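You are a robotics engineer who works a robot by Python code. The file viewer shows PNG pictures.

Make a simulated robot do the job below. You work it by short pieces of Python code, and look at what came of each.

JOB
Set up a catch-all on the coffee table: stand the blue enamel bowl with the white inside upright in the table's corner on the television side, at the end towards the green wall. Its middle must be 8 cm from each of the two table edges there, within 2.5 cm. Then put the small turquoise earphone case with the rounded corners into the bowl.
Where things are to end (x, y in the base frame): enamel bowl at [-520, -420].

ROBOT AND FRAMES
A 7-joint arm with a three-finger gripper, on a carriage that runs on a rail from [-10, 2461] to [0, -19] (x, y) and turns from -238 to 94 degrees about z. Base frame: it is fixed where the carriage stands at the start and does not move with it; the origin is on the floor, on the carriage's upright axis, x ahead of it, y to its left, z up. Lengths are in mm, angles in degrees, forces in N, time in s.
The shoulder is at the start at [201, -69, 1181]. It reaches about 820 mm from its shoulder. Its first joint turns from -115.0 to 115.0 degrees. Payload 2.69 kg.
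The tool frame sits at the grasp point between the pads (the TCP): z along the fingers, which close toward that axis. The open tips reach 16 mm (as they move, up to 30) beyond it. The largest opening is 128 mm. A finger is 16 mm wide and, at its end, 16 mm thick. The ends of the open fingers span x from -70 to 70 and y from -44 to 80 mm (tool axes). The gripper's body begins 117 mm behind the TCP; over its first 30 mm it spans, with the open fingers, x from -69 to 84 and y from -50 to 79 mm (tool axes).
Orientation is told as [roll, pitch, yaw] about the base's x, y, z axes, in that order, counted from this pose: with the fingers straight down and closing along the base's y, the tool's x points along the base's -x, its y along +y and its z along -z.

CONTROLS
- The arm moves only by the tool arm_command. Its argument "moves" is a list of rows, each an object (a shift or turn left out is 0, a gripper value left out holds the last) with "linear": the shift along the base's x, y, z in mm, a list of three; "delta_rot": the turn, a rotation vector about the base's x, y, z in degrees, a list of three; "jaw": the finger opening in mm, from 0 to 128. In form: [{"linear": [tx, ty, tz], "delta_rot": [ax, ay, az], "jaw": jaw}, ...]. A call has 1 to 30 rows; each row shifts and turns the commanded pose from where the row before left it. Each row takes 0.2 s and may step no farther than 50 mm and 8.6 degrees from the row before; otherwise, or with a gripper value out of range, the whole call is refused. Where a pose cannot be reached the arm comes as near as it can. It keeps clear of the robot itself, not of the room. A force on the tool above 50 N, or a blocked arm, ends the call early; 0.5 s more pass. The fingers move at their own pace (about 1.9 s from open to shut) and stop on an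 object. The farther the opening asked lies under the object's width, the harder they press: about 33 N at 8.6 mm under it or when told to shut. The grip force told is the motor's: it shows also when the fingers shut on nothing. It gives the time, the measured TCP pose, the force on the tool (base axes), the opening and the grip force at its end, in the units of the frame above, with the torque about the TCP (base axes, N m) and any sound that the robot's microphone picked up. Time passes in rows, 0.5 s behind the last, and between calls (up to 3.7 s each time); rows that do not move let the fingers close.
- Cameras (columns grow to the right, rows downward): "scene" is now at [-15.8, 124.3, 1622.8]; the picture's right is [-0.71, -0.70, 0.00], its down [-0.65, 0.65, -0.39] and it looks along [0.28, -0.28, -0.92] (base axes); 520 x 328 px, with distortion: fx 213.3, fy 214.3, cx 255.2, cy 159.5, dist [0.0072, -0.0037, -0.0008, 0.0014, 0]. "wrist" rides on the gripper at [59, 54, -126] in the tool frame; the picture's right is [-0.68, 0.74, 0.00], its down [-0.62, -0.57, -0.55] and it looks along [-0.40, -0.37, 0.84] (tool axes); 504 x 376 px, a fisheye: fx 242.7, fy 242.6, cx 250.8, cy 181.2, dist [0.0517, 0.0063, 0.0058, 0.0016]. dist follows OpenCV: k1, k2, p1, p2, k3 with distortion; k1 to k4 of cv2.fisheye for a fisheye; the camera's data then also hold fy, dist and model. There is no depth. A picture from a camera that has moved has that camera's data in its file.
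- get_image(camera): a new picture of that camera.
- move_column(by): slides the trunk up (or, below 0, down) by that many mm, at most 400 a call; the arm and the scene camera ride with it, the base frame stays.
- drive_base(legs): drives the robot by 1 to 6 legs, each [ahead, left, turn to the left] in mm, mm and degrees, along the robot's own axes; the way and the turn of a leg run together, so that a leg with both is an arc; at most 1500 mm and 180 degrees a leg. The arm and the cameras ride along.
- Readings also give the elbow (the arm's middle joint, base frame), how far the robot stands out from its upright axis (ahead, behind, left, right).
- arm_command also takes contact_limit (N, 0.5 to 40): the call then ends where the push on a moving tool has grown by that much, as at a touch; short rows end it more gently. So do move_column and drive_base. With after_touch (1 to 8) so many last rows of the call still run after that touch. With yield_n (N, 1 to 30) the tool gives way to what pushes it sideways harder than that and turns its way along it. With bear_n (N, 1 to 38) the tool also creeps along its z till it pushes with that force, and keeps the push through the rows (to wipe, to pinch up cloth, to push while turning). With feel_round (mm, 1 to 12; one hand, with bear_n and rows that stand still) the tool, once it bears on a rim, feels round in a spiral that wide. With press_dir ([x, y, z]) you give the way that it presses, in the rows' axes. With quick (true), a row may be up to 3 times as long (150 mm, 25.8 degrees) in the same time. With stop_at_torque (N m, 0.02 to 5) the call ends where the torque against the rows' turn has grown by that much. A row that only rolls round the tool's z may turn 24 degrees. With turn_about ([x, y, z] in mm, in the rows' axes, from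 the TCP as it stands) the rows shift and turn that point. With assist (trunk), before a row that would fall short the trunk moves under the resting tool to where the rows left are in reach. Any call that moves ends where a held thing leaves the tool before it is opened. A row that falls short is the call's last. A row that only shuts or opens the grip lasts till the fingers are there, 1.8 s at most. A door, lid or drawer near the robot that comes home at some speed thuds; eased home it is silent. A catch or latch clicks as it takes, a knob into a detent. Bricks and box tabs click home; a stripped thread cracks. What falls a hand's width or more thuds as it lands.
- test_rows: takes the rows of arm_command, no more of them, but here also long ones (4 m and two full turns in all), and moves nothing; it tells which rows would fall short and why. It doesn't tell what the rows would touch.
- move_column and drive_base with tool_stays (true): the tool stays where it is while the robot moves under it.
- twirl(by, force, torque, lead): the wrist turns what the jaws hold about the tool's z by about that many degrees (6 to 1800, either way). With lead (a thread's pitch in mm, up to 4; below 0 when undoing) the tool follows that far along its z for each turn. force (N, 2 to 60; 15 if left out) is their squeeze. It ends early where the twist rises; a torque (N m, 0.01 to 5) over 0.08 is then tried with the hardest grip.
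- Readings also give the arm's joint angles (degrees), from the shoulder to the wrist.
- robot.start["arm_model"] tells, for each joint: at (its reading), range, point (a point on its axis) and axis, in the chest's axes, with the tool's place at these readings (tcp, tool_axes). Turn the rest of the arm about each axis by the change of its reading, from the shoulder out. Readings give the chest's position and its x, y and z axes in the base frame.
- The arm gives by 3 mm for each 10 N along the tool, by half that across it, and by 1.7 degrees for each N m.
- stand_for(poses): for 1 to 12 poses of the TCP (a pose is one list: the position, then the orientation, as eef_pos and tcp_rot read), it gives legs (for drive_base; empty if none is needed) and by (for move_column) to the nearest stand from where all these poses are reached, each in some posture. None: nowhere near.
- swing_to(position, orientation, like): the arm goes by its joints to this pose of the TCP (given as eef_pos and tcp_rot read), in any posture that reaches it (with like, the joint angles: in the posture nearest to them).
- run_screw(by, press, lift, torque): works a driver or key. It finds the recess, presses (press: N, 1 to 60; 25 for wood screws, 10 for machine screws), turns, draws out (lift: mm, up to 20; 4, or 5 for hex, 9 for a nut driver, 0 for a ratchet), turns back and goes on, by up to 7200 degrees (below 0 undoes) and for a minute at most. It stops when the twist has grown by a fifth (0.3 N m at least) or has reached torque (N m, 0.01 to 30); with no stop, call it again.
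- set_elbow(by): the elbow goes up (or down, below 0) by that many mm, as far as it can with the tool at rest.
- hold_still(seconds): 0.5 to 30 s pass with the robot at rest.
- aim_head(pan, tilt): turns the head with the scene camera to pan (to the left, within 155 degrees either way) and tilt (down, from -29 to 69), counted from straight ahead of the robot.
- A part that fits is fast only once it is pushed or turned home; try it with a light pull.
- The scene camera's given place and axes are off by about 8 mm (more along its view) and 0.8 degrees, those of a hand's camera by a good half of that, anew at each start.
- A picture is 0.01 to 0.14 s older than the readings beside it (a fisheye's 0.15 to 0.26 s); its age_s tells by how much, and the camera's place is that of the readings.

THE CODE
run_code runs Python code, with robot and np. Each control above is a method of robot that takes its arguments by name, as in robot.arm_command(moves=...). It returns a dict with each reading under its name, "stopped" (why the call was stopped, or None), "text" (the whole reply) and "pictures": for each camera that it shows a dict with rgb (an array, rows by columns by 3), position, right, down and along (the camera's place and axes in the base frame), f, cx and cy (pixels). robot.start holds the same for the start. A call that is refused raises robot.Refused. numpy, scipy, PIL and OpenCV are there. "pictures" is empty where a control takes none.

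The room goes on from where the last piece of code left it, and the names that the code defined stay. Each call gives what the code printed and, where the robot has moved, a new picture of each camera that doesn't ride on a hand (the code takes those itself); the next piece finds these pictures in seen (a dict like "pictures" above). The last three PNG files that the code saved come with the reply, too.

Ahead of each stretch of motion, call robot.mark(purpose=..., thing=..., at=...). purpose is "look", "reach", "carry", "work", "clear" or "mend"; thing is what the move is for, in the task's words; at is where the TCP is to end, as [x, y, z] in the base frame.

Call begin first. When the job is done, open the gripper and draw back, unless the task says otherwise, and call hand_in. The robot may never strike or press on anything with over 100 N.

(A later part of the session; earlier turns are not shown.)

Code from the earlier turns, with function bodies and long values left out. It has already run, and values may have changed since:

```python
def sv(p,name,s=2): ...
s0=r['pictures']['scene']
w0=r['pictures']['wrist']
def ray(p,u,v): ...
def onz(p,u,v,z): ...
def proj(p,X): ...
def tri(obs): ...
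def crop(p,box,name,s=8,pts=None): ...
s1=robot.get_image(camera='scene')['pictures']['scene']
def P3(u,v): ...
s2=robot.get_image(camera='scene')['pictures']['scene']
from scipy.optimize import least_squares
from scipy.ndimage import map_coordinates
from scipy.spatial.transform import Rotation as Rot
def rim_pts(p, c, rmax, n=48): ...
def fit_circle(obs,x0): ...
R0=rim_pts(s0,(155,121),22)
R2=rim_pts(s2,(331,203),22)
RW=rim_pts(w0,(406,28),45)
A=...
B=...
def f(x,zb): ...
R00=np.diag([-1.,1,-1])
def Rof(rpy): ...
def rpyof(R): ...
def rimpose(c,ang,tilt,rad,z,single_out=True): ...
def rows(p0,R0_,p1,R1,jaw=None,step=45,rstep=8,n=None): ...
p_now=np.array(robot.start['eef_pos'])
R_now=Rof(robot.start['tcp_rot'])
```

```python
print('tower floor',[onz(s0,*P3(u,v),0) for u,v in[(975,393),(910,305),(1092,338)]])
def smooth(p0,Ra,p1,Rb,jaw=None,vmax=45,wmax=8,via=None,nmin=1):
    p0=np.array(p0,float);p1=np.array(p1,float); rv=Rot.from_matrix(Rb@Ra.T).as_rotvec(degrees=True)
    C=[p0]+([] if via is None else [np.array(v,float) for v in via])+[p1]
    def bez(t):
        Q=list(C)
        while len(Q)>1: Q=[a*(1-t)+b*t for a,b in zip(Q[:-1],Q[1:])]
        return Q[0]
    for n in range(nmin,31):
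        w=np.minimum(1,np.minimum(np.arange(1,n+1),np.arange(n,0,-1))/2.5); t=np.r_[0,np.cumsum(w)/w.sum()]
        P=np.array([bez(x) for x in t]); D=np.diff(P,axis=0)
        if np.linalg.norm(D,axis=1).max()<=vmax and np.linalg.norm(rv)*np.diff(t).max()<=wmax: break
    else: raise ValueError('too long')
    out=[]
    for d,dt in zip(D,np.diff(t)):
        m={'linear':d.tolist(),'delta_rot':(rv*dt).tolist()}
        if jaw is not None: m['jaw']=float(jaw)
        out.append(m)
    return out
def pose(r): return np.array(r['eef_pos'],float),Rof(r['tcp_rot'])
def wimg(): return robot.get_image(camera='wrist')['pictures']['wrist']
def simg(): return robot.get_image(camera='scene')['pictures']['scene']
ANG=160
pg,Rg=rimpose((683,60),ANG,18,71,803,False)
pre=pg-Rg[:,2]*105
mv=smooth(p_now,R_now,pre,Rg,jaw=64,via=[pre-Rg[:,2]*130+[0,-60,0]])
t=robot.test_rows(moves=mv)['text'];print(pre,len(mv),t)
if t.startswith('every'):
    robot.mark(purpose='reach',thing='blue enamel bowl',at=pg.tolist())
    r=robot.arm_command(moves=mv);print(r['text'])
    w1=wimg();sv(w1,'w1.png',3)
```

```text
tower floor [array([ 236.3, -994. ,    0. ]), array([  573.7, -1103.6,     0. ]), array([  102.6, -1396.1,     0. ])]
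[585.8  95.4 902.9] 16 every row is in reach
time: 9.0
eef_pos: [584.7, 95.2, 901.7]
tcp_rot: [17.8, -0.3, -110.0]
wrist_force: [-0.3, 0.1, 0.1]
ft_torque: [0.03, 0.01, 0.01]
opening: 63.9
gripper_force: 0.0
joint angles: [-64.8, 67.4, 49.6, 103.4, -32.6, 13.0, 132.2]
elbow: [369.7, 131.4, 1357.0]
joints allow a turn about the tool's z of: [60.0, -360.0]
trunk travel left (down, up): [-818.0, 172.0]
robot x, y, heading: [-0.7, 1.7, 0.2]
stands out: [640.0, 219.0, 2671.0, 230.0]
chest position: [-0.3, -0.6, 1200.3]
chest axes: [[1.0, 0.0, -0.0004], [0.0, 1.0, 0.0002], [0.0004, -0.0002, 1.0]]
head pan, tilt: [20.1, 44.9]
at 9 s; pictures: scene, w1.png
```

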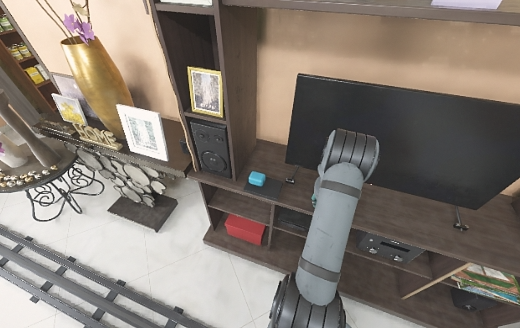

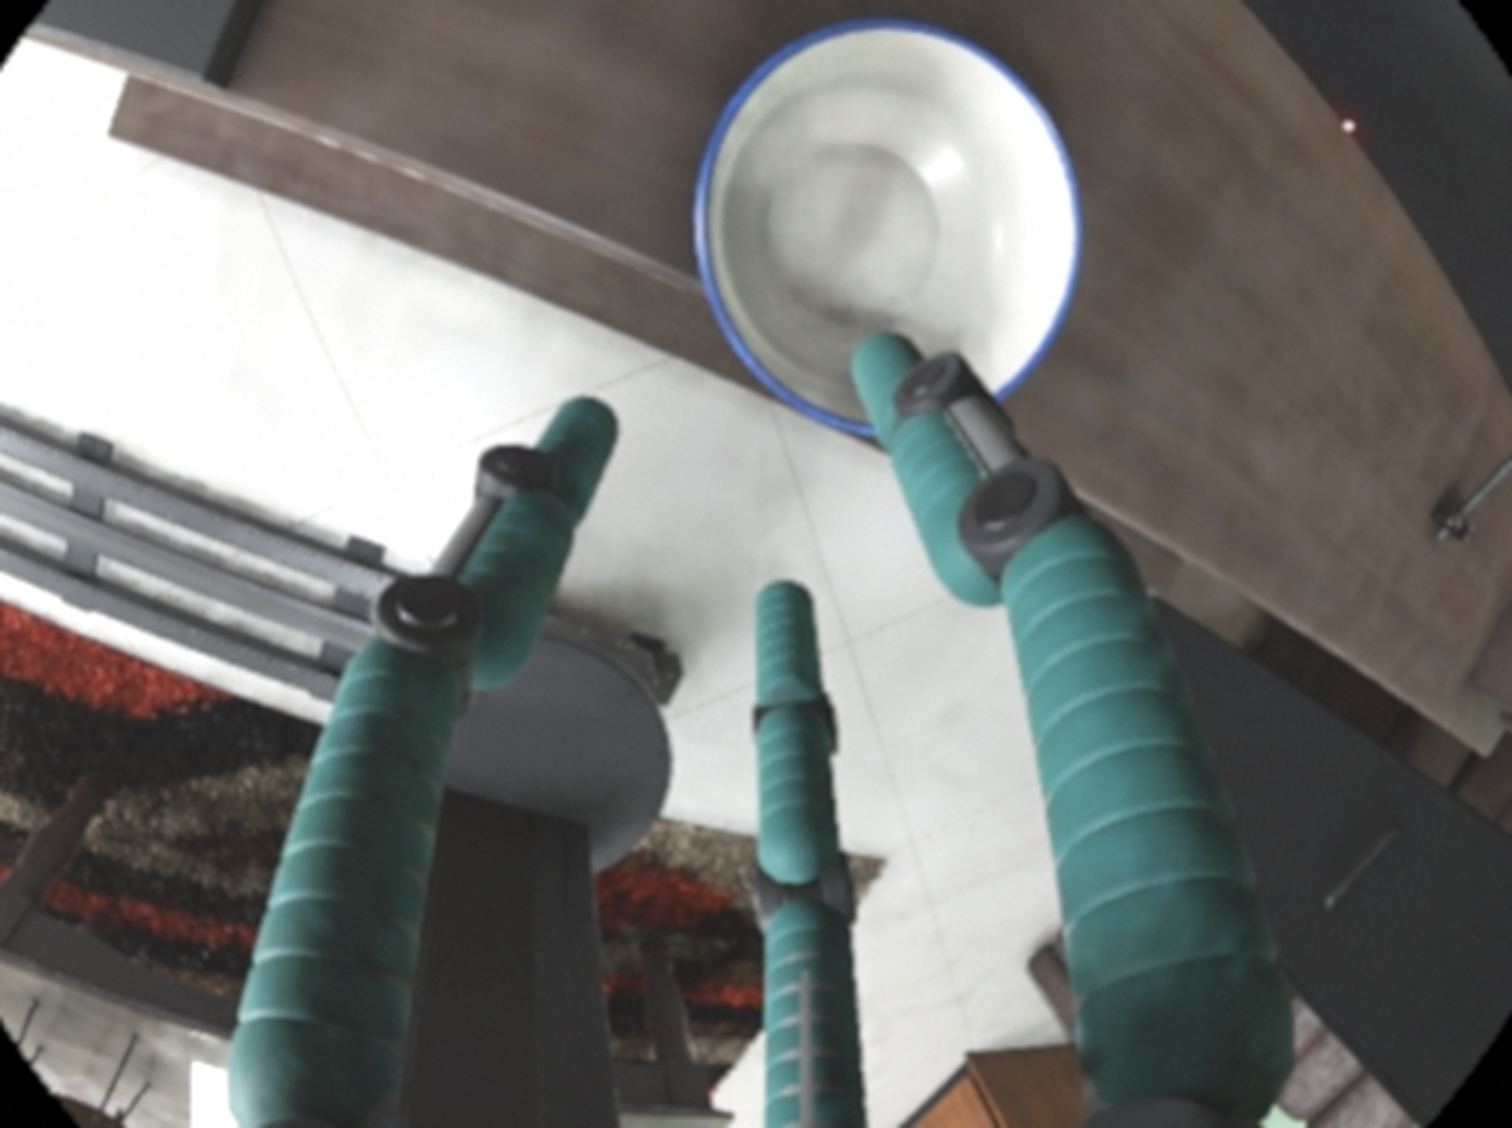

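```python
def blue_pts(p,c,r0,r1,n=72):
    a=np.asarray(p['rgb']).astype(float); b=a[:,:,2]-(a[:,:,0]+a[:,:,1])/2-np.maximum(0,a[:,:,1]-a[:,:,2])*2; b=a[:,:,2]-np.maximum(a[:,:,0],a[:,:,1]); out=[]
    for t in np.linspace(0,2*np.pi,n,endpoint=False):
        rr=np.arange(r0,r1,0.1); u=c[0]+rr*np.cos(t); v=c[1]+rr*np.sin(t)
        ok=(u>1)&(v>1)&(u<a.shape[1]-2)&(v<a.shape[0]-2); u=u[ok];v=v[ok]
        if len(u)<30: continue
        s=map_coordinates(b,[v,u],order=1); i=np.argmax(s)
        if s[i]>22 and 5<i<len(s)-15:
            w=np.maximum(0,s-0.6*s[i])*(abs(np.arange(len(s))-i)<50); out.append((w@u/w.sum(),w@v/w.sum()))
    return np.array(out)
B1=blue_pts(w1,(296,75),50,80);B0=blue_pts(w0,(406,28),20,45)
print(fit_circle([(w1,B1),(w0,B0)],[684,59,800,70]))
print(fit_circle([(w1,rim_pts(w1,(296,75),75)),(w0,RW)],[684,59,800,70]))
for z in (795,800,805,810):
    Q=np.array([onz(w1,u,v,z) for u,v in B1]); s=least_squares(lambda x:np.hypot(Q[:,0]-x[0],Q[:,1]-x[1])-x[2],[684,59,70]); print(z,s.x,np.std(s.fun).round(1))
F1=[P3(u,v) for u,v in[(855,144),(905,162),(932,195),(939,230),(925,280),(790,175),(768,220),(790,285)]]
F0=[(350+u/7-.5,v/7-.5) for u,v in[(425,150),(418,230),(380,285),(325,303),(260,280),(220,220),(400,60)]]
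print(fit_circle([(w1,F1),(w0,F0)],[684,59,750,35]))
for z in (740,750,760):
    Q=np.array([onz(w1,u,v,z) for u,v in F1]); s=least_squares(lambda x:np.hypot(Q[:,0]-x[0],Q[:,1]-x[1])-x[2],[684,59,70]); print(z,s.x,np.std(s.fun).round(1))
print('foot',tri([(w1,*P3(1450,520)),(w0,460/2-.25,411/2-.25)]),'led',tri([(w1,*P3(1349,126)),(s2,*P3(1113,553))]))
# finger tips in tool frame
p1,R1=pose(r)
for (u,v),a in zip([(884,364),(585,428),(784,607)],(90,-30,210)):
    o,d=ray(w1,*P3(u,v)); o=R1.T@(o-p1); d=R1.T@d
    print(a,40*np.array([np.cos(np.radians(a)),np.sin(np.radians(a))]),[o+d*(z-o[2])/d[2] for z in(15,20,25)])
```

```text
(array([680.8,  56.5, 805.8,  70.5]), np.float64(0.7914439866605076))
(array([681.5,  56.6, 806.1,  68.4]), np.float64(4.722950437102319))
795 [684.3  52.4  73.6] 0.1
800 [682.9  54.3  72.1] 0.1
805 [681.6  56.2  70.6] 0.1
810 [680.3  58.1  69.1] 0.1
(array([680.4,  56.8, 759.9,  36.1]), np.float64(2.5334906872608043))
740 [686.7  50.8  38. ] 0.6
750 [684.4  54.   36.7] 0.6
760 [682.2  57.2  35.5] 0.6
foot (array([ 778.2, -504.5,  756.7]), [np.float64(0.5925854621475474), np.float64(0.5925854621474357)]) led (array([ 844.7, -109.2,  817.6]), [np.float64(0.3017320414439293), np.float64(0.30173204144396654)])
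90 [ 0. 40.] [array([ 5.4, 43.1, 15. ]), array([ 3.5, 42.7, 20. ]), array([ 1.6, 42.2, 25. ])]
-30 [ 34.6 -20. ] [array([ 37.3, -12.3,  15. ]), array([ 36.6, -14.7,  20. ]), array([ 35.8, -17.2,  25. ])]
210 [-34.6 -20. ] [array([-27.3, -12.9,  15. ]), array([-30.3, -15.4,  20. ]), array([-33.4, -17.8,  25. ])]
at 9 s; pictures: none, as the robot has not moved
```

```python
pg,Rg=rimpose((682,56),ANG,18,74.5,803,False)
r=robot.arm_command(moves=smooth(pre,Rg,pg,Rg,jaw=48,vmax=25));print(r['text'])
w2=wimg();sv(w2,'w2.png',2)
def rim_track(p,c,n,R=71,win=22,N=90):
    n=np.array(n,float);n/=np.linalg.norm(n);a=np.cross(n,[1,0.1,0]);a/=np.linalg.norm(a);b=np.cross(n,a)
    im=np.asarray(p['rgb']).astype(float); bl=im[:,:,2]-np.maximum(im[:,:,0],im[:,:,1]); uc=proj(p,c)[0]; out=[]
    for t in np.linspace(0,2*np.pi,N,endpoint=False):
        q=proj(p,np.array(c)+R*(a*np.cos(t)+b*np.sin(t)))[0]; d=(q-uc)/np.linalg.norm(q-uc); rr=np.arange(-win,win,0.1)
        u=q[0]+rr*d[0];v=q[1]+rr*d[1]; ok=(u>1)&(v>1)&(u<im.shape[1]-2)&(v<im.shape[0]-2);u=u[ok];v=v[ok]
        if len(u)<100: continue
        s=map_coordinates(bl,[v,u],order=1);i=np.argmax(s)
        if s[i]>28 and 40<i<len(s)-40:
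            w=np.maximum(0,s-0.6*s[i])*(abs(np.arange(len(s))-i)<70); out.append((w@u/w.sum(),w@v/w.sum()))
    return np.array(out)
def rim_fit(p,c,n=(0,0,1),R=71):
    pts=rim_track(p,c,n,R); rs=[ray(p,u,v) for u,v in pts]; o=rs[0][0]; D=np.array([d for _,d in rs])
    def f(x):
        nn=np.array([x[3],x[4],1]);nn/=np.linalg.norm(nn); X=o+D*(((x[:3]-o)@nn)/(D@nn))[:,None]; return np.linalg.norm(X-x[:3],axis=1)-R
    s=least_squares(f,[*c,n[0]/n[2],n[1]/n[2]],loss='soft_l1',f_scale=.5); nn=np.array([s.x[3],s.x[4],1]);nn/=np.linalg.norm(nn)
    print('rim',s.x[:3],'lean deg',np.degrees(nn[:2]),'res',np.std(s.fun).round(2),len(pts)); return s.x[:3],nn,pts
c,n,B2=rim_fit(w2,[682,56,804]); fc=fit_circle([(w1,B1),(w2,B2)],[684,59,800,70]);print(fc)
if r['stopped'] is None and np.linalg.norm(c-[682,56,804])<7:
    r=robot.arm_command(moves=[{'jaw':0},{},{}]);print(r['text'])
    w3=wimg();sv(w3,'w3.png',2); c,n,_=rim_fit(w3,c)
```

```text
time: 10.7
eef_pos: [612.1, 78.8, 802.8]
tcp_rot: [17.8, -0.3, -110.0]
wrist_force: [-0.9, -0.1, 0.3]
ft_torque: [0.0, -0.02, 0.0]
opening: 48.2
gripper_force: 0.1
joint angles: [-66.1, 70.8, 69.8, 85.9, -37.1, 9.9, 136.4]
elbow: [403.9, 119.8, 1267.2]
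joints allow a turn about the tool's z of: [70.0, -360.0]
trunk travel left (down, up): [-818.0, 172.0]
robot x, y, heading: [-0.7, 1.7, 0.2]
stands out: [662.0, 219.0, 2671.0, 230.0]
chest position: [-0.8, -0.4, 1200.4]
chest axes: [[1.0, 0.0, 0.0001], [0.0, 1.0, 0.0], [-0.0001, 0.0, 1.0]]
head pan, tilt: [20.1, 44.9]
rim [719.9   8.2 780.5] lean deg [24.8  0.8] res 0.0 5
(array([679.7,  58.9, 812.1,  68.4]), np.float64(2.90493641332137))
at 11 s; pictures: scene, w2.png
```

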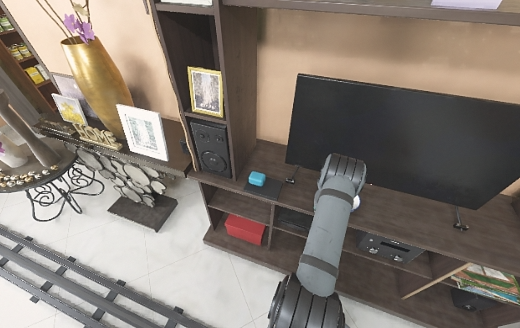

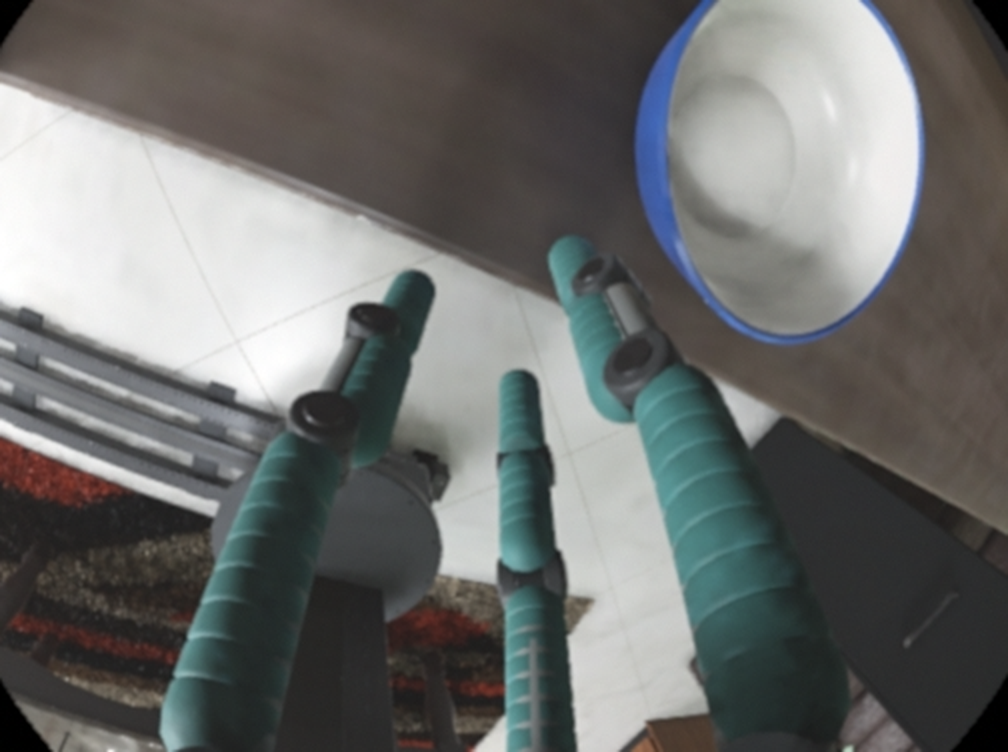

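```python
w2b=wimg();sv(w2b,'w2b.png',3)
E2=np.array([(u/2-.25,v/2-.25) for u,v in[(712,3),(690,38),(674,80),(666,130),(667,180),(678,230),(700,280),(735,322),(785,340),(830,329),(875,293),(908,235),(922,160),(917,95),(898,42),(870,3)]])
for z in (800,804,808):
    Q=np.array([onz(w2,u,v,z) for u,v in E2]); s=least_squares(lambda x:np.hypot(Q[:,0]-x[0],Q[:,1]-x[1])-x[2],[684,59,70]); print(z,s.x,np.std(s.fun).round(1))
a=np.asarray(w2['rgb']).astype(float);b=np.asarray(w2b['rgb']).astype(float);print(np.abs(a-b)[0:180,310:470].mean())
sv(seen['scene'],'s3.png',3)
print(proj(w2,[[682,56,804],[682,56,752]])*2)
```

```text
800 [731.4  -4.1  73.6] 0.5
804 [729.   -0.2  71.5] 0.5
808 [726.5   3.6  69.4] 0.5
14.82826388888889
[[663.7 188.6]
 [596.4 184.7]]
at 11 s; pictures: w2b.png, s3.png
```

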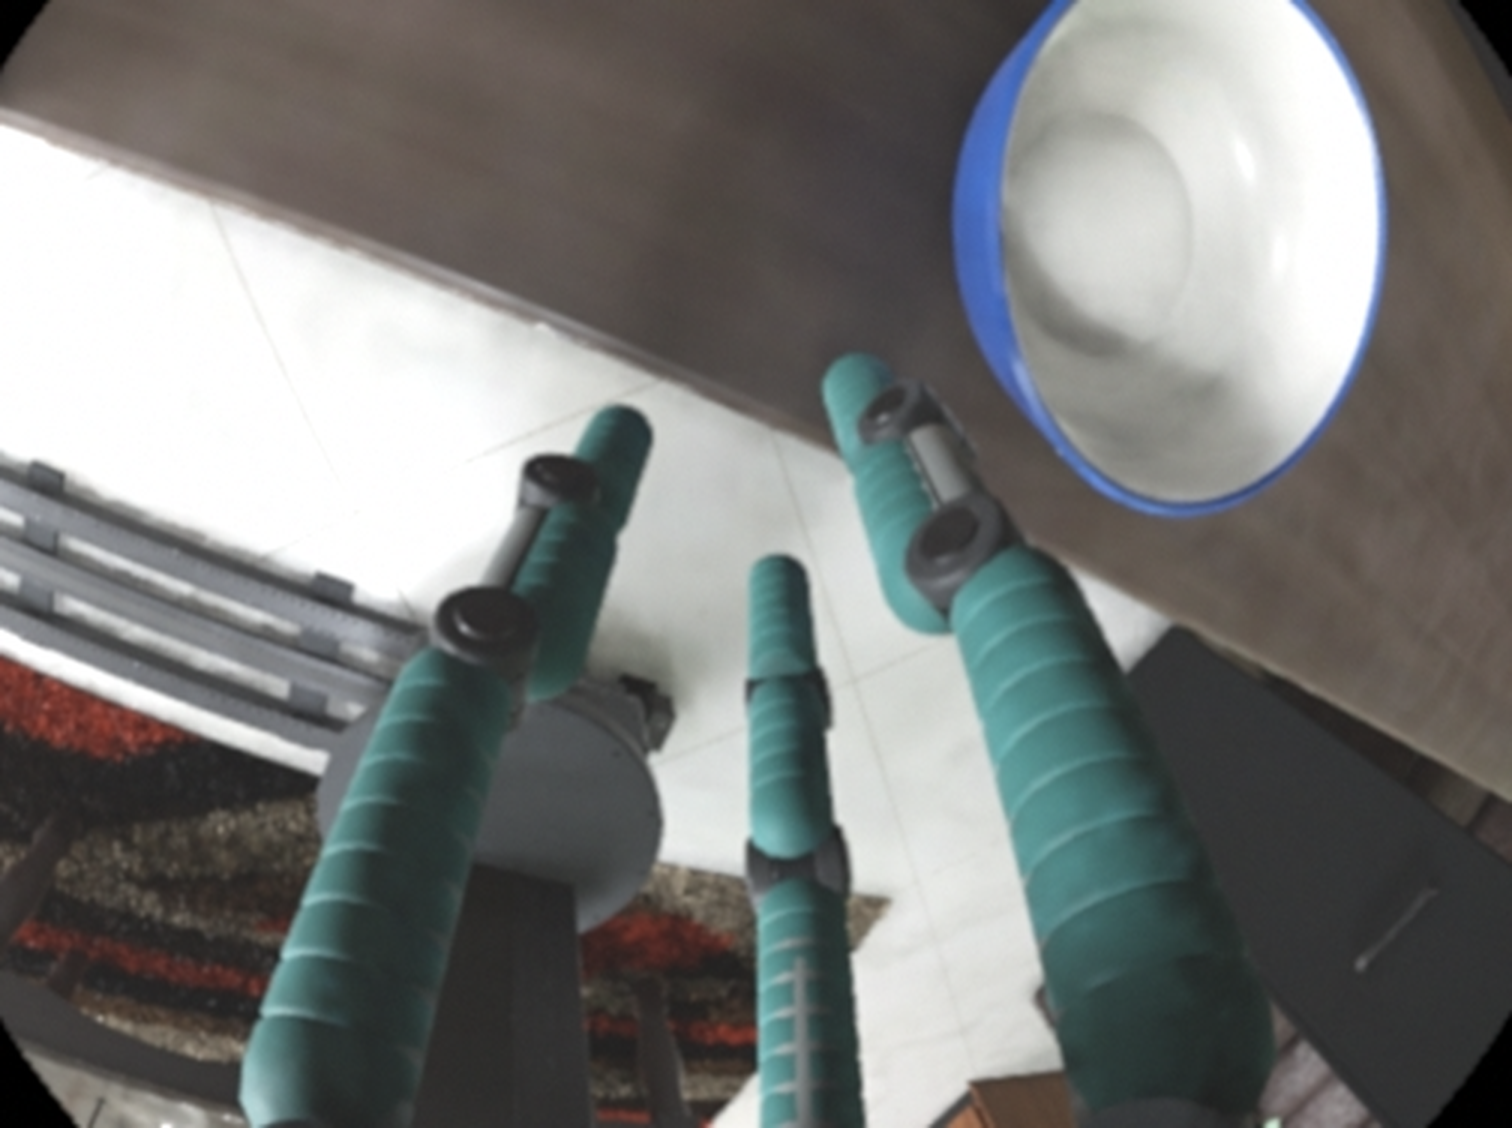

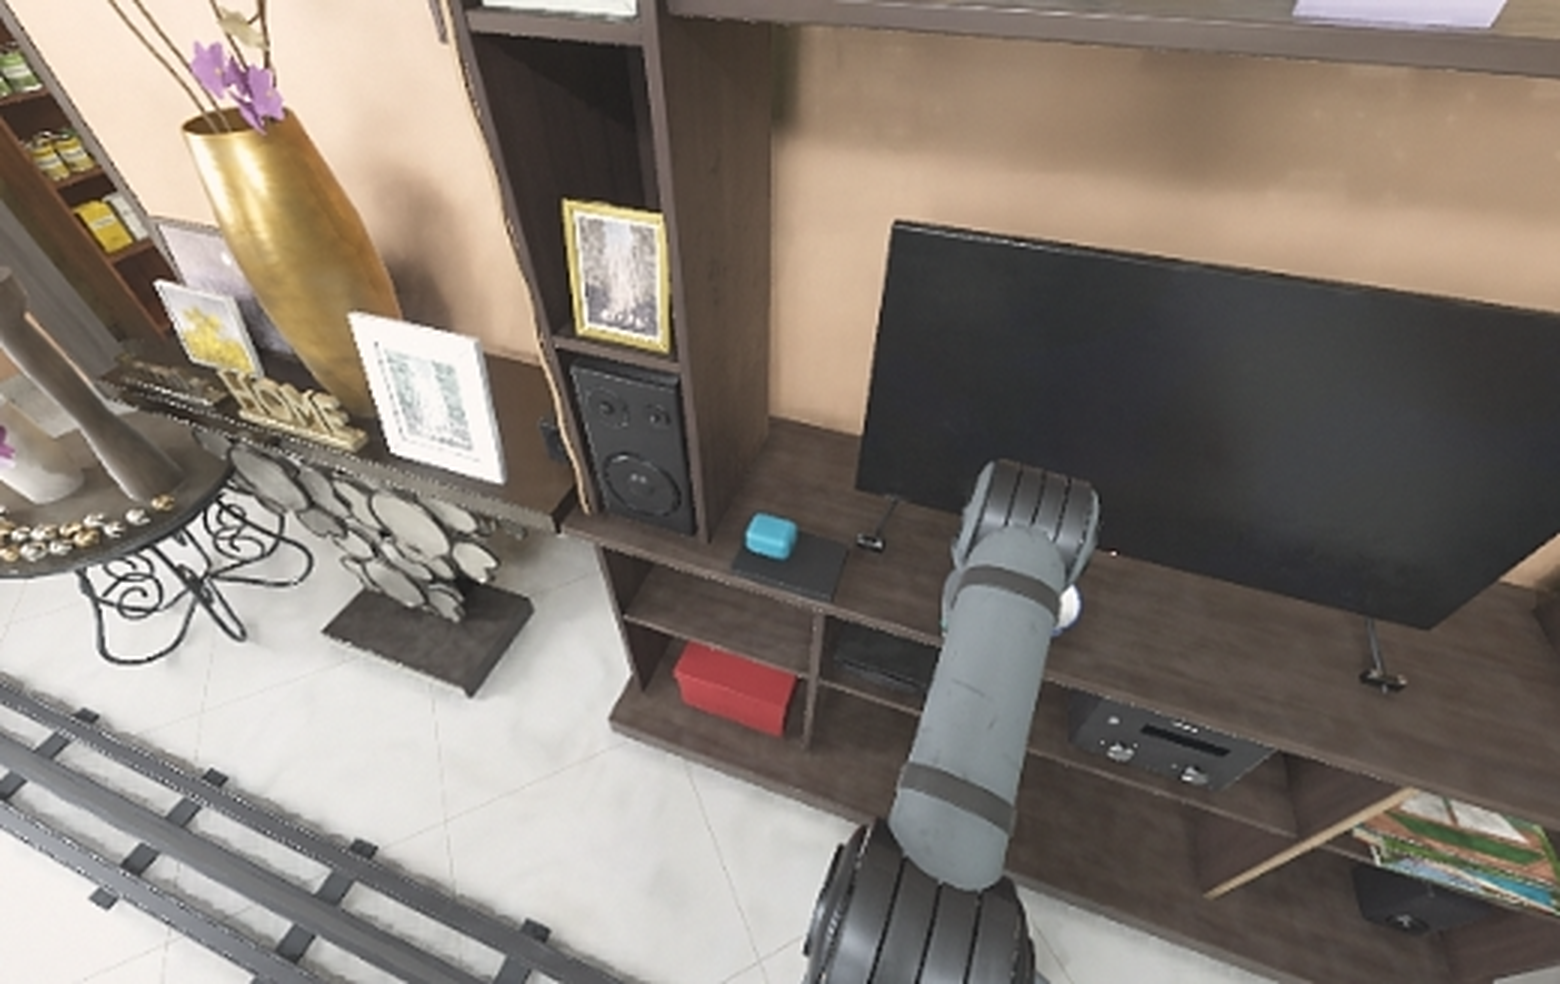

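```python
def white_edge(p,c,n,R=70,win=12,N=90):
    # inner edge of blue rim: first strong rise of blueness going outward
    n=np.array(n,float);n/=np.linalg.norm(n);a=np.cross(n,[1,0.1,0]);a/=np.linalg.norm(a);b=np.cross(n,a)
    im=np.asarray(p['rgb']).astype(float); bl=im[:,:,2]-np.maximum(im[:,:,0],im[:,:,1]); uc=proj(p,c)[0]; out=[]
    for t in np.linspace(0,2*np.pi,N,endpoint=False):
        q=proj(p,np.array(c)+R*(a*np.cos(t)+b*np.sin(t)))[0]; d=(q-uc)/np.linalg.norm(q-uc); rr=np.arange(-win,win,0.1)
        u=q[0]+rr*d[0];v=q[1]+rr*d[1]; ok=(u>1)&(v>1)&(u<im.shape[1]-2)&(v<im.shape[0]-2);u=u[ok];v=v[ok]
        if len(u)<100: continue
        s=map_coordinates(bl,[v,u],order=1)
        if s.max()<28: continue
        i=np.argmax(s>min(30,s.max()*.5))
        if i<35: continue
        px=im[int(v[i-35]),int(u[i-35])]
        if px[1]-px[0]>20 or px[0]<80: continue
        out.append((u[i],v[i]))
    return np.array(out)
def rim_fit(p,c,n=(0,0,1),R=69.3,win=14):
    pts=white_edge(p,c,n,R,win); rs=[ray(p,u,v) for u,v in pts]; o=rs[0][0]; D=np.array([d for _,d in rs])
    def f(x):
        nn=np.array([x[3],x[4],1]);nn/=np.linalg.norm(nn); X=o+D*(((x[:3]-o)@nn)/(D@nn))[:,None]; return np.linalg.norm(X-x[:3],axis=1)-R
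    s=least_squares(f,[*c,n[0]/n[2],n[1]/n[2]],loss='soft_l1',f_scale=.3); nn=np.array([s.x[3],s.x[4],1]);nn/=np.linalg.norm(nn)
    print('rim',s.x[:3],'lean deg',np.degrees(nn[:2]),'res',np.std(s.fun).round(2),len(pts)); return s.x[:3],nn,pts
rim_fit(w1,[682,56,804]);rim_fit(w2,[729,0,804]);cb,nb,_=rim_fit(w2b,[729,0,804])
for u,v in[(953,230),(962,160),(985,100),(1010,60),(965,310),(990,370),(1020,415)]:
    print([round(float(np.linalg.norm(onz(w2b,*P3(u,v),cb[2]-h)[:2]-cb[:2])),1) for h in (0,5,10,15,20,25,30,40,50)])
pa,Ra=pg.copy(),Rg.copy()
pg,Rg=rimpose(cb,ANG,18,74,cb[2]-1,False)
mv=smooth(pa,Ra,pg,Rg,jaw=48,vmax=30,via=[pa+[0,-10,85],pg-Rg[:,2]*110])
print(len(mv),robot.test_rows(moves=mv)['text'])
P=pa+np.cumsum([m['linear'] for m in mv],0)
for p in P:
    tips=[p+Rg@np.array([32*np.cos(a),32*np.sin(a),22]) for a in np.radians([90,-30,210])]
    print(p,[(int(np.linalg.norm(t[:2]-cb[:2])),int(t[2]-cb[2])) for t in tips])
```

```text
rim [682.2  55.2 802. ] lean deg [-0.3 -0.3] res 0.17 79
rim [727.4   1.7 804.2] lean deg [-0.3 -0.6] res 0.14 70
rim [727.5   1.5 804.1] lean deg [-0.5 -0.5] res 0.21 72
[80.1, 77.4, 74.7, 72.0, 69.3, 66.6, 63.9, 58.5, 53.1]
[78.7, 76.0, 73.4, 70.8, 68.3, 65.7, 63.2, 58.3, 53.6]
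[76.1, 73.7, 71.4, 69.1, 66.9, 64.8, 62.8, 59.2, 56.0]
[73.9, 71.8, 69.8, 68.0, 66.3, 64.7, 63.4, 61.1, 59.7]
[79.6, 77.0, 74.4, 71.8, 69.2, 66.6, 64.1, 59.1, 54.2]
[77.7, 75.3, 73.0, 70.7, 68.5, 66.3, 64.3, 60.5, 57.1]
[75.5, 73.5, 71.6, 69.8, 68.1, 66.6, 65.3, 63.1, 61.7]
9 every row is in reach
[612.1  79.7 816.2] [(103, 1), (156, -13), (143, -13)]
[613.1  75.  838.9] [(99, 23), (152, 9), (141, 9)]
[615.8  67.6 859.9] [(93, 44), (145, 29), (136, 29)]
[620.2  59.2 871.9] [(85, 56), (136, 41), (129, 41)]
[626.3  50.3 873.8] [(75, 58), (126, 43), (121, 43)]
[634.1  41.7 865. ] [(64, 49), (114, 35), (112, 35)]
[643.8  33.9 844.4] [(52, 29), (102, 14), (101, 14)]
[652.9  28.8 819. ] [(42, 3), (92, -10), (92, -10)]
[658.   26.8 803.1] [(36, -12), (86, -26), (86, -26)]
at 11 s; pictures: scene
```

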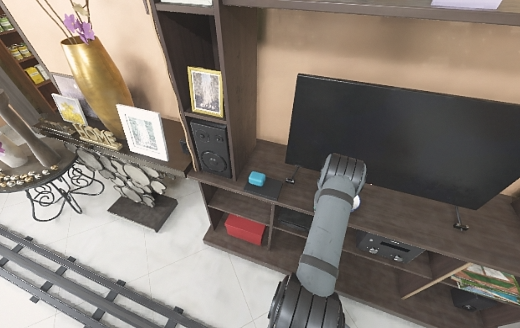

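```python
robot.mark(purpose='mend',thing='blue enamel bowl',at=pg.tolist())
r=robot.arm_command(moves=mv);print(r['text'])
w3=wimg();sv(w3,'w3.png',2)
c,n,pts=rim_fit(w3,cb)
if r['stopped'] is None and np.linalg.norm(c-cb)<7 and len(pts)>30:
    robot.mark(purpose='reach',thing='blue enamel bowl',at=pg.tolist())
    r=robot.arm_command(moves=[{'jaw':0},{},{}]);print(r['text'])
    w4=wimg();sv(w4,'w4.png',2); c,n,_=rim_fit(w4,c)
```

```text
time: 12.9
eef_pos: [658.2, 26.4, 800.8]
tcp_rot: [17.7, -0.3, -110.0]
wrist_force: [0.2, 0.1, -0.4]
ft_torque: [-0.02, 0.01, 0.01]
opening: 48.2
gripper_force: 0.1
joint angles: [-45.5, 53.3, 70.4, 84.7, -30.1, 9.9, 126.5]
elbow: [449.6, 73.9, 1264.3]
joints allow a turn about the tool's z of: [70.0, -360.0]
trunk travel left (down, up): [-818.0, 172.0]
robot x, y, heading: [-0.7, 1.7, 0.2]
stands out: [709.0, 218.0, 2671.0, 230.0]
chest position: [-0.6, -0.6, 1200.2]
chest axes: [[1.0, 0.0, -0.0001], [0.0, 1.0, 0.0002], [0.0001, -0.0002, 1.0]]
head pan, tilt: [20.1, 44.9]
rim [728.3   2.7 803.5] lean deg [-0.7 -0.6] res 0.15 61
time: 14.4
eef_pos: [658.2, 26.5, 801.0]
tcp_rot: [17.8, -0.4, -110.0]
wrist_force: [0.0, 0.0, 0.5]
mean force: [0.23, 0.15, -0.1]
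ft_torque: [-0.02, -0.05, 0.06]
opening: 9.3
gripper_force: 32.4
joint angles: [-45.8, 53.6, 70.4, 84.6, -30.3, 9.8, 126.6]
elbow: [451.7, 72.9, 1265.4]
joints allow a turn about the tool's z of: [70.0, -360.0]
trunk travel left (down, up): [-818.0, 172.0]
robot x, y, heading: [-0.7, 1.7, 0.2]
stands out: [709.0, 218.0, 2671.0, 230.0]
chest position: [-0.7, -0.4, 1200.2]
chest axes: [[1.0, 0.0, 0.0], [0.0, 1.0, 0.0], [0.0, 0.0, 1.0]]
head pan, tilt: [20.1, 44.9]
rim [723.9  -1.7 805.6] lean deg [-0.4 -0.7] res 0.13 63
at 14 s; pictures: scene, w3.png, w4.png
```

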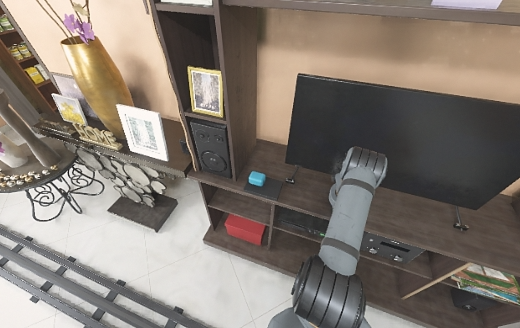

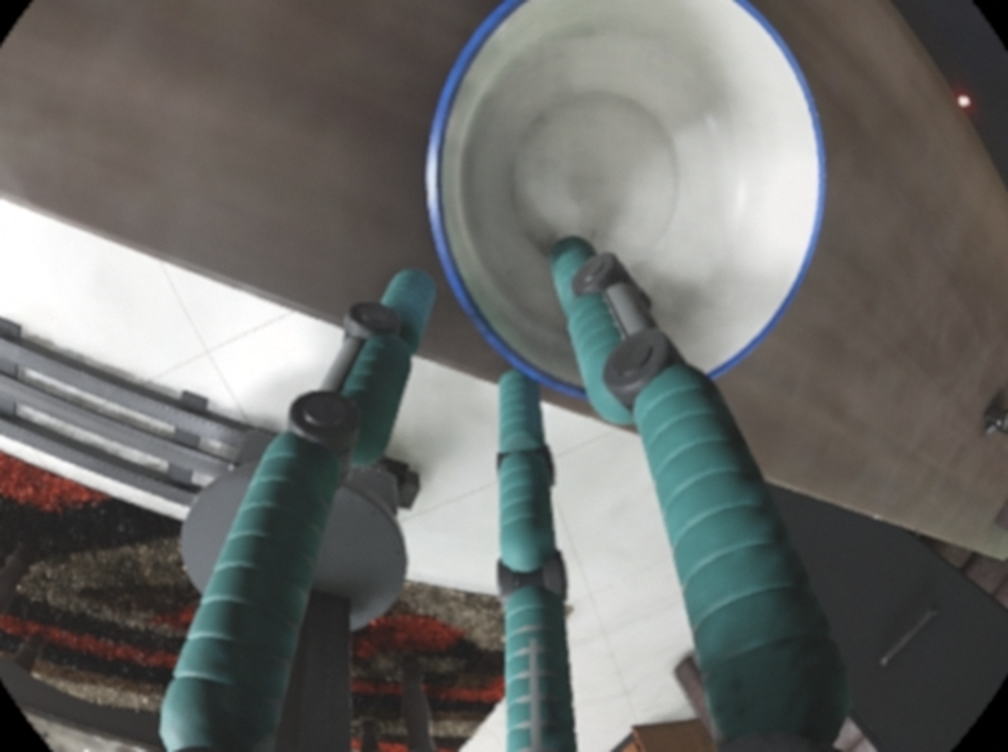

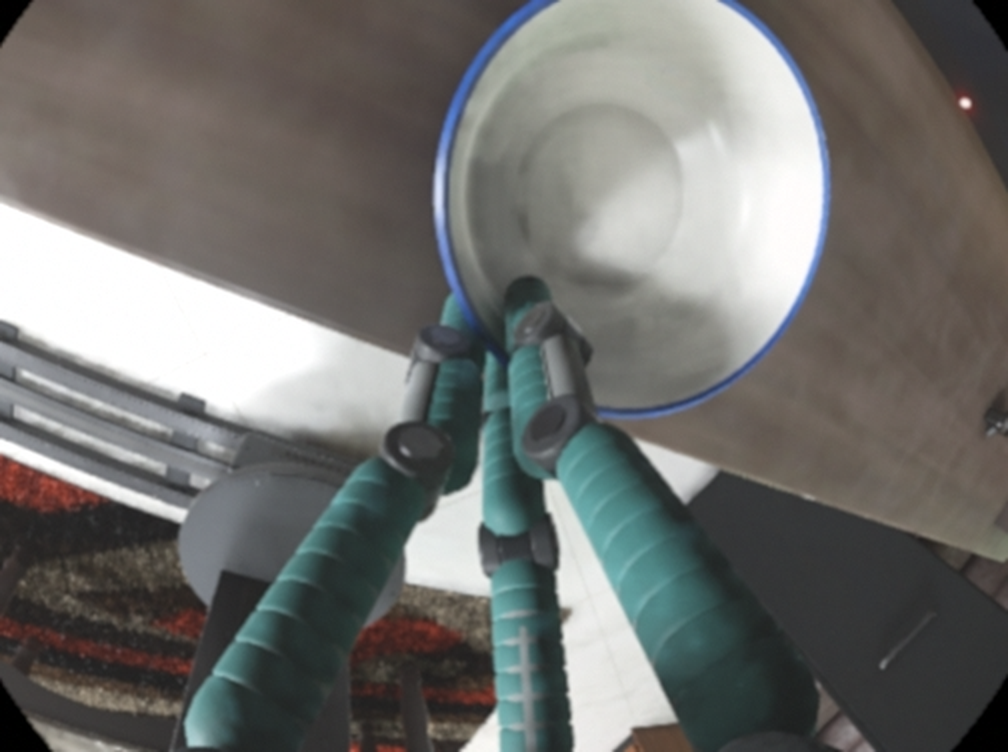

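```python
pgr,Rgr=pose(r); c_tool0=Rgr.T@(c-pgr); n_tool0=Rgr.T@n; print(c_tool0)
def Rz(a): return Rot.from_euler('z',a,degrees=True).as_matrix()
robot.mark(purpose='carry',thing='blue enamel bowl',at=[-450,-418,535])
pc=np.array([500,-60,910.]);Rc=Rz(-20)@Rg
mv=smooth(pg,Rg,pc,Rc,vmax=35,via=[pg+[0,0,110]])
t=robot.test_rows(moves=mv)['text'];print(len(mv),t)
if t.startswith('every'):
    r=robot.arm_command(moves=mv);print(r['text'])
    w5=wimg();sv(w5,'w5.png',2);p,R=pose(r); c,n,_=rim_fit(w5,p+R@c_tool0);print(R.T@(c-p))
```

```text
[-4.1 69.4 17.5]
10 every row is in reach
time: 16.9
eef_pos: [499.6, -60.5, 909.5]
tcp_rot: [17.8, 0.1, -130.0]
wrist_force: [-0.3, -0.4, -1.4]
ft_torque: [0.1, 0.08, 0.01]
opening: 9.3
gripper_force: 32.4
joint angles: [-69.6, 95.2, 45.6, 111.3, -38.0, 8.4, 137.3]
elbow: [322.8, 48.7, 1377.2]
joints allow a turn about the tool's z of: [50.0, -360.0]
trunk travel left (down, up): [-818.0, 172.0]
robot x, y, heading: [-0.7, 1.7, 0.2]
stands out: [566.0, 218.0, 2671.0, 230.0]
chest position: [-0.6, -0.2, 1200.2]
chest axes: [[1.0, 0.0, -0.0001], [0.0, 1.0, -0.0002], [0.0001, 0.0002, 1.0]]
head pan, tilt: [20.1, 44.9]
rim [ 551.9 -106.9  913.8] lean deg [-0.4 -0.8] res 0.16 67
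[-2.  67.9 17.3]
at 17 s; pictures: scene, w5.png
```

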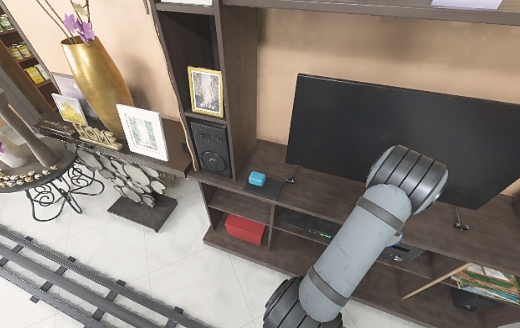

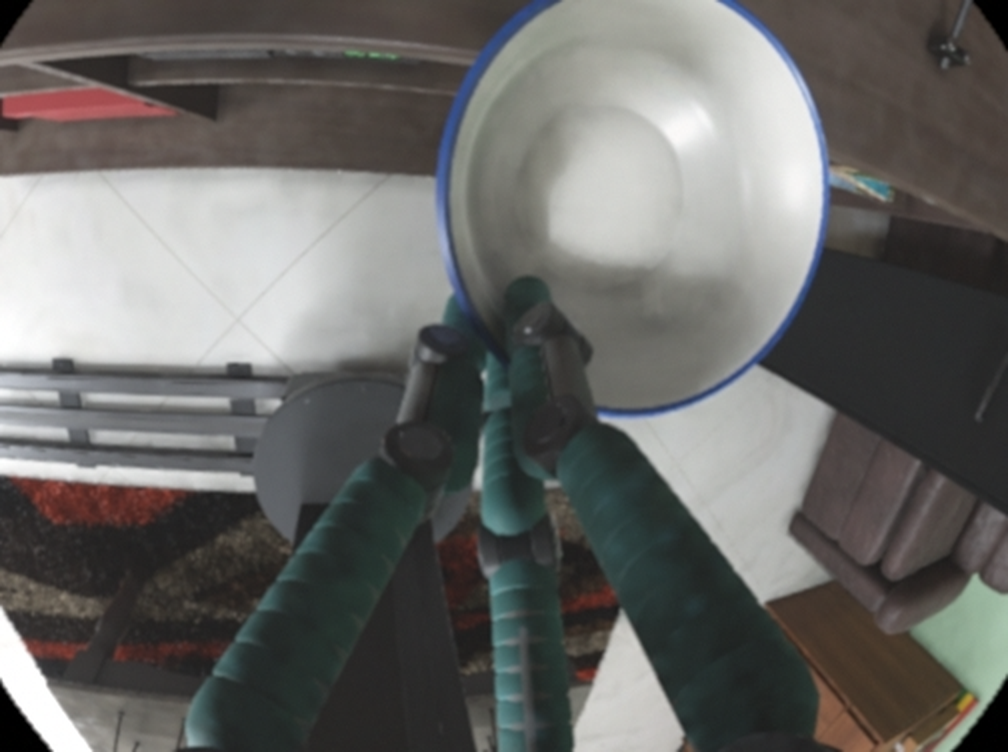

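```python
r=robot.drive_base(legs=[[0,0,-115]]);print(r['text'])
w6=wimg();sv(w6,'w6.png',3); s6=simg();sv(s6,'s6.png',3)
```

```text
time: 22.0
eef_pos: [-279.0, -419.4, 908.4]
tcp_rot: [18.0, -0.1, 113.4]
wrist_force: [0.2, 0.1, -1.2]
ft_torque: [0.0, -0.11, 0.0]
opening: 9.3
gripper_force: 32.6
joint angles: [-70.7, 96.0, 46.0, 110.4, -38.6, 8.9, 137.8]
elbow: [-99.7, -309.4, 1374.3]
trunk travel left (down, up): [-818.0, 172.0]
robot x, y, heading: [-0.5, 3.4, -116.7]
stands out: [567.0, 2436.0, 248.0, 1318.0]
chest position: [-1.0, -0.5, 1200.2]
chest axes: [[-0.4491, -0.8935, -0.0002], [0.8935, -0.4491, 0.0002], [-0.0003, -0.0001, 1.0]]
head pan, tilt: [20.1, 44.9]
at 22 s; pictures: scene, w6.png, s6.png
```

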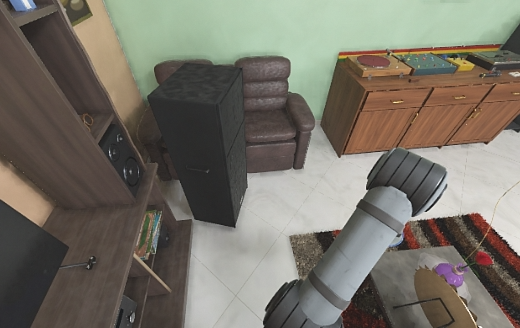

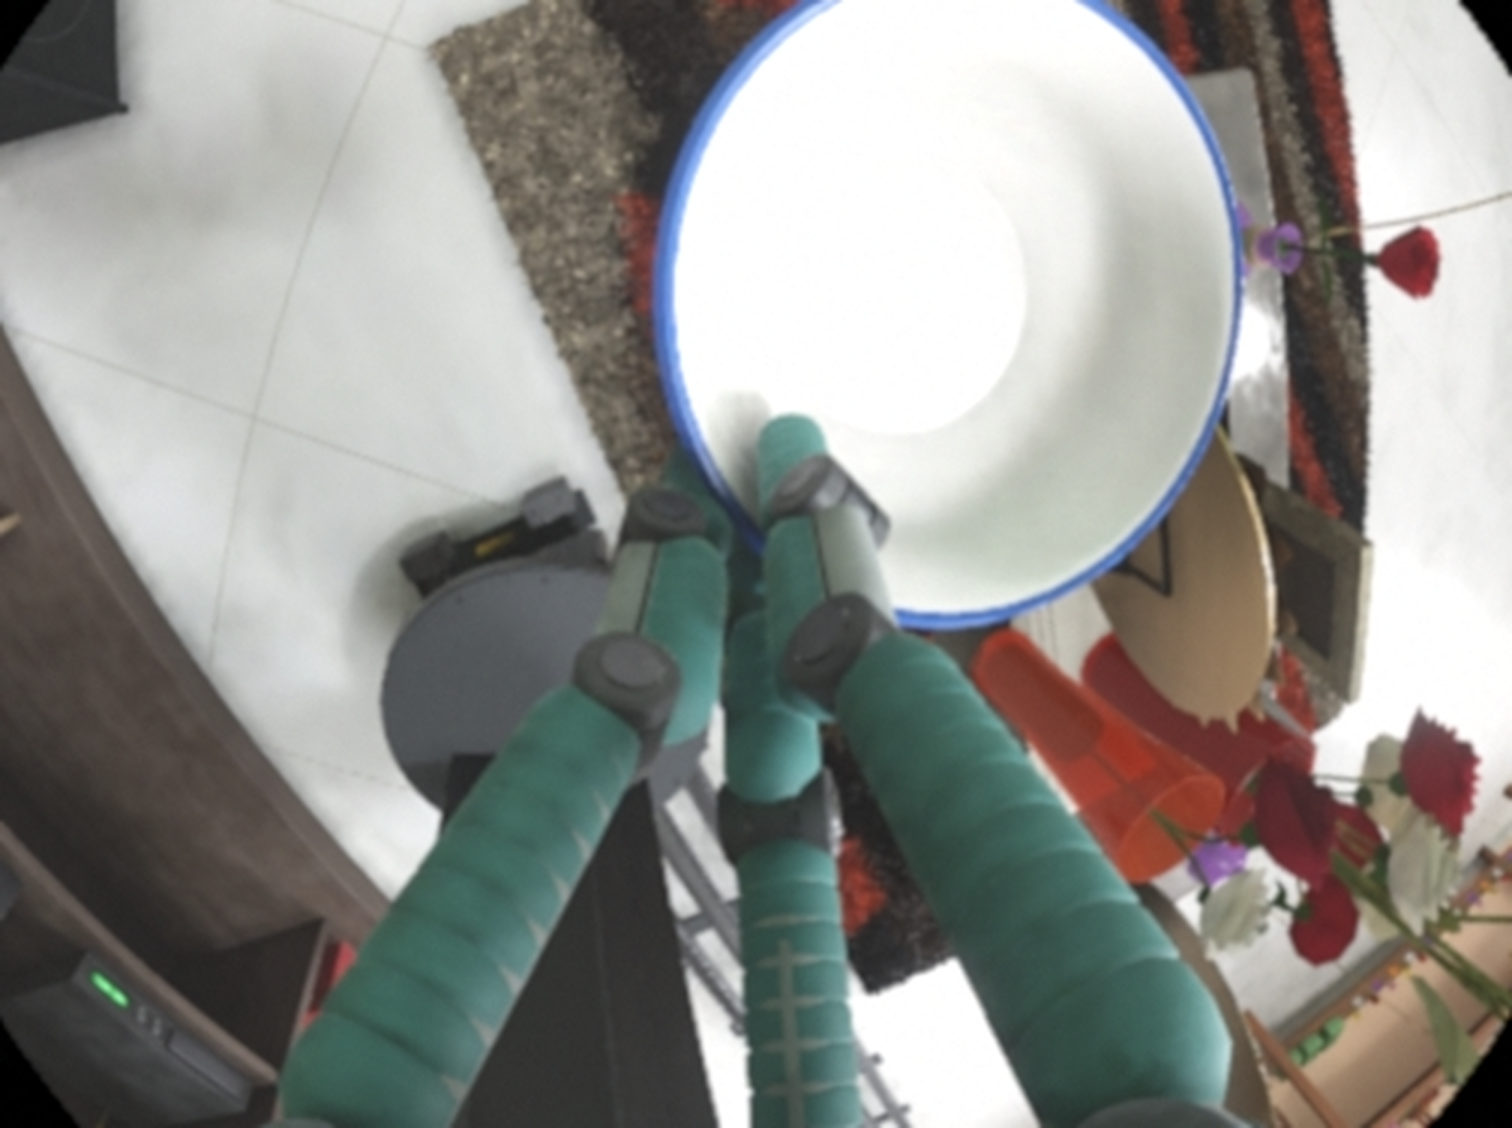

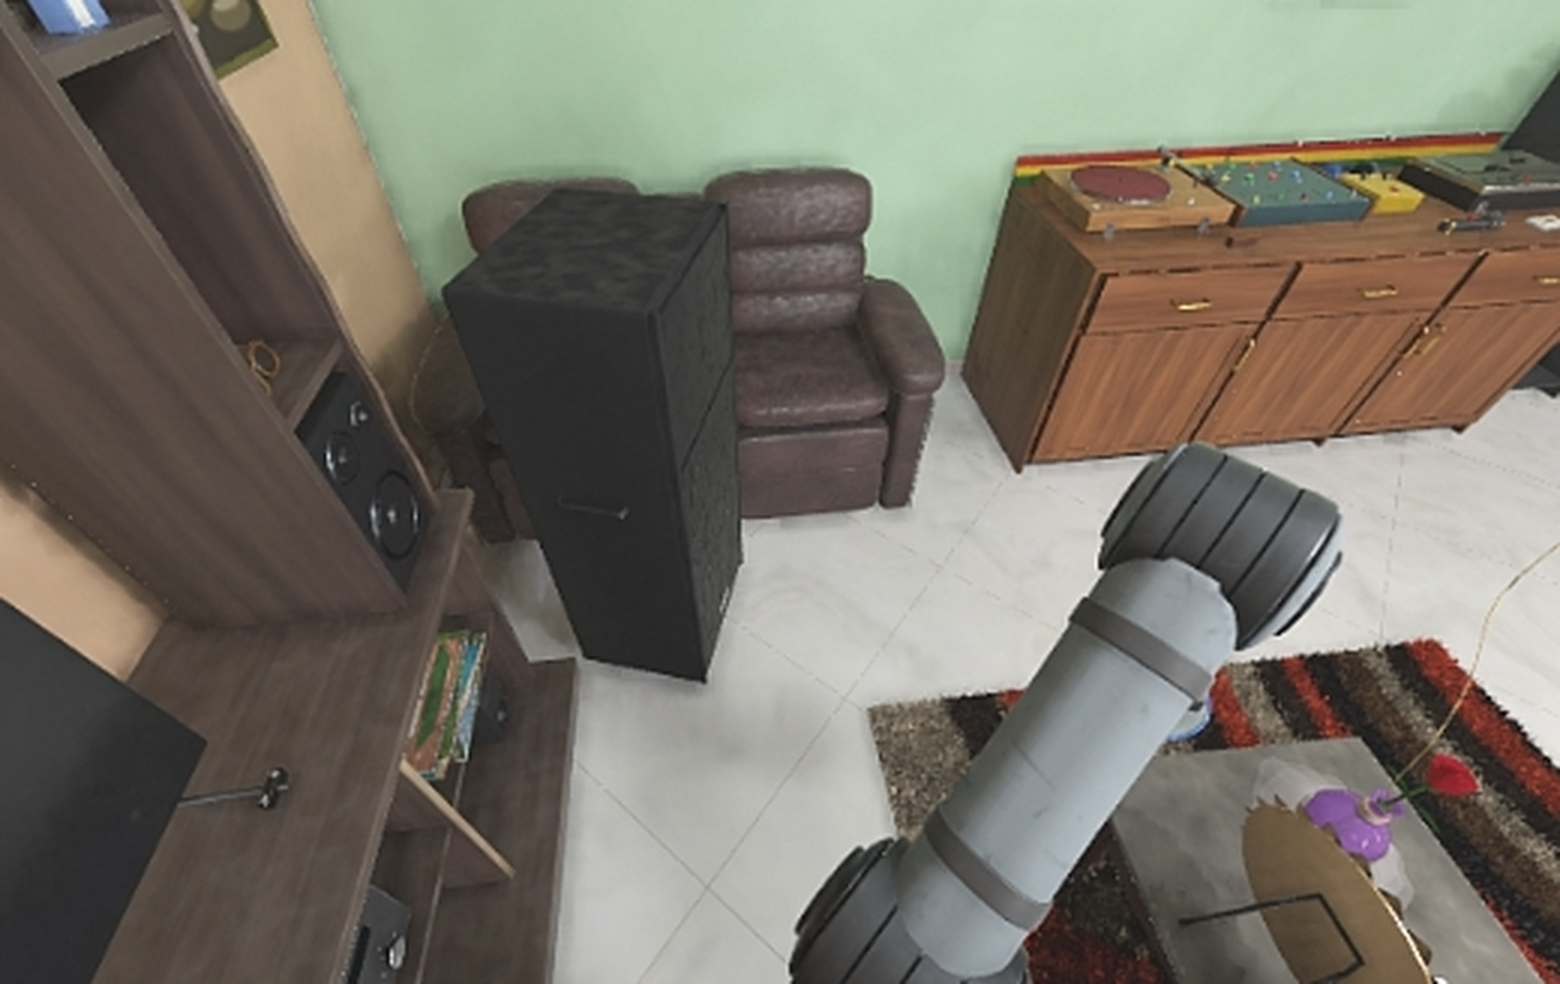

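```python
r=robot.move_column(by=-260);print(r['text'])
w7=wimg();sv(w7,'w7.png',3); s7=simg();sv(s7,'s7.png',3)
crop(s6,(350,225,520,328),'c1.png',8)
print(tri([(w6,*P3(1250,68)),(s6,*P3(1358,738))]))
print(tri([(s6,*P3(1183,921)),(s1,*P3(687,609)),(s0,*P3(1145,805))]))
```

```text
time: 25.7
eef_pos: [-277.7, -419.9, 650.2]
tcp_rot: [18.0, -0.3, 113.4]
wrist_force: [0.4, 0.6, -2.1]
ft_torque: [0.04, -0.13, 0.02]
opening: 9.3
gripper_force: 32.9
joint angles: [-68.9, 94.3, 45.0, 111.9, -41.1, 8.5, 140.5]
elbow: [-102.3, -309.1, 1116.9]
trunk travel left (down, up): [-558.0, 432.0]
robot x, y, heading: [-0.5, 3.4, -116.6]
stands out: [567.0, 2437.0, 249.0, 1316.0]
chest position: [-0.0, -0.1, 938.7]
chest axes: [[-0.4484, -0.8938, 0.0], [0.8938, -0.4484, -0.0001], [0.0001, -0.0001, 1.0]]
head pan, tilt: [20.1, 44.9]
(array([-971.8, -486.6,  478.7]), [np.float64(1.1647876202876697), np.float64(1.1647876202878102)])
(array([-493.4, -255.9,  472.5]), [np.float64(1.8698973915052595), np.float64(3.4460958875276697), np.float64(4.572421940910881)])
at 26 s; pictures: scene, w7.png, s7.png, c1.png
```

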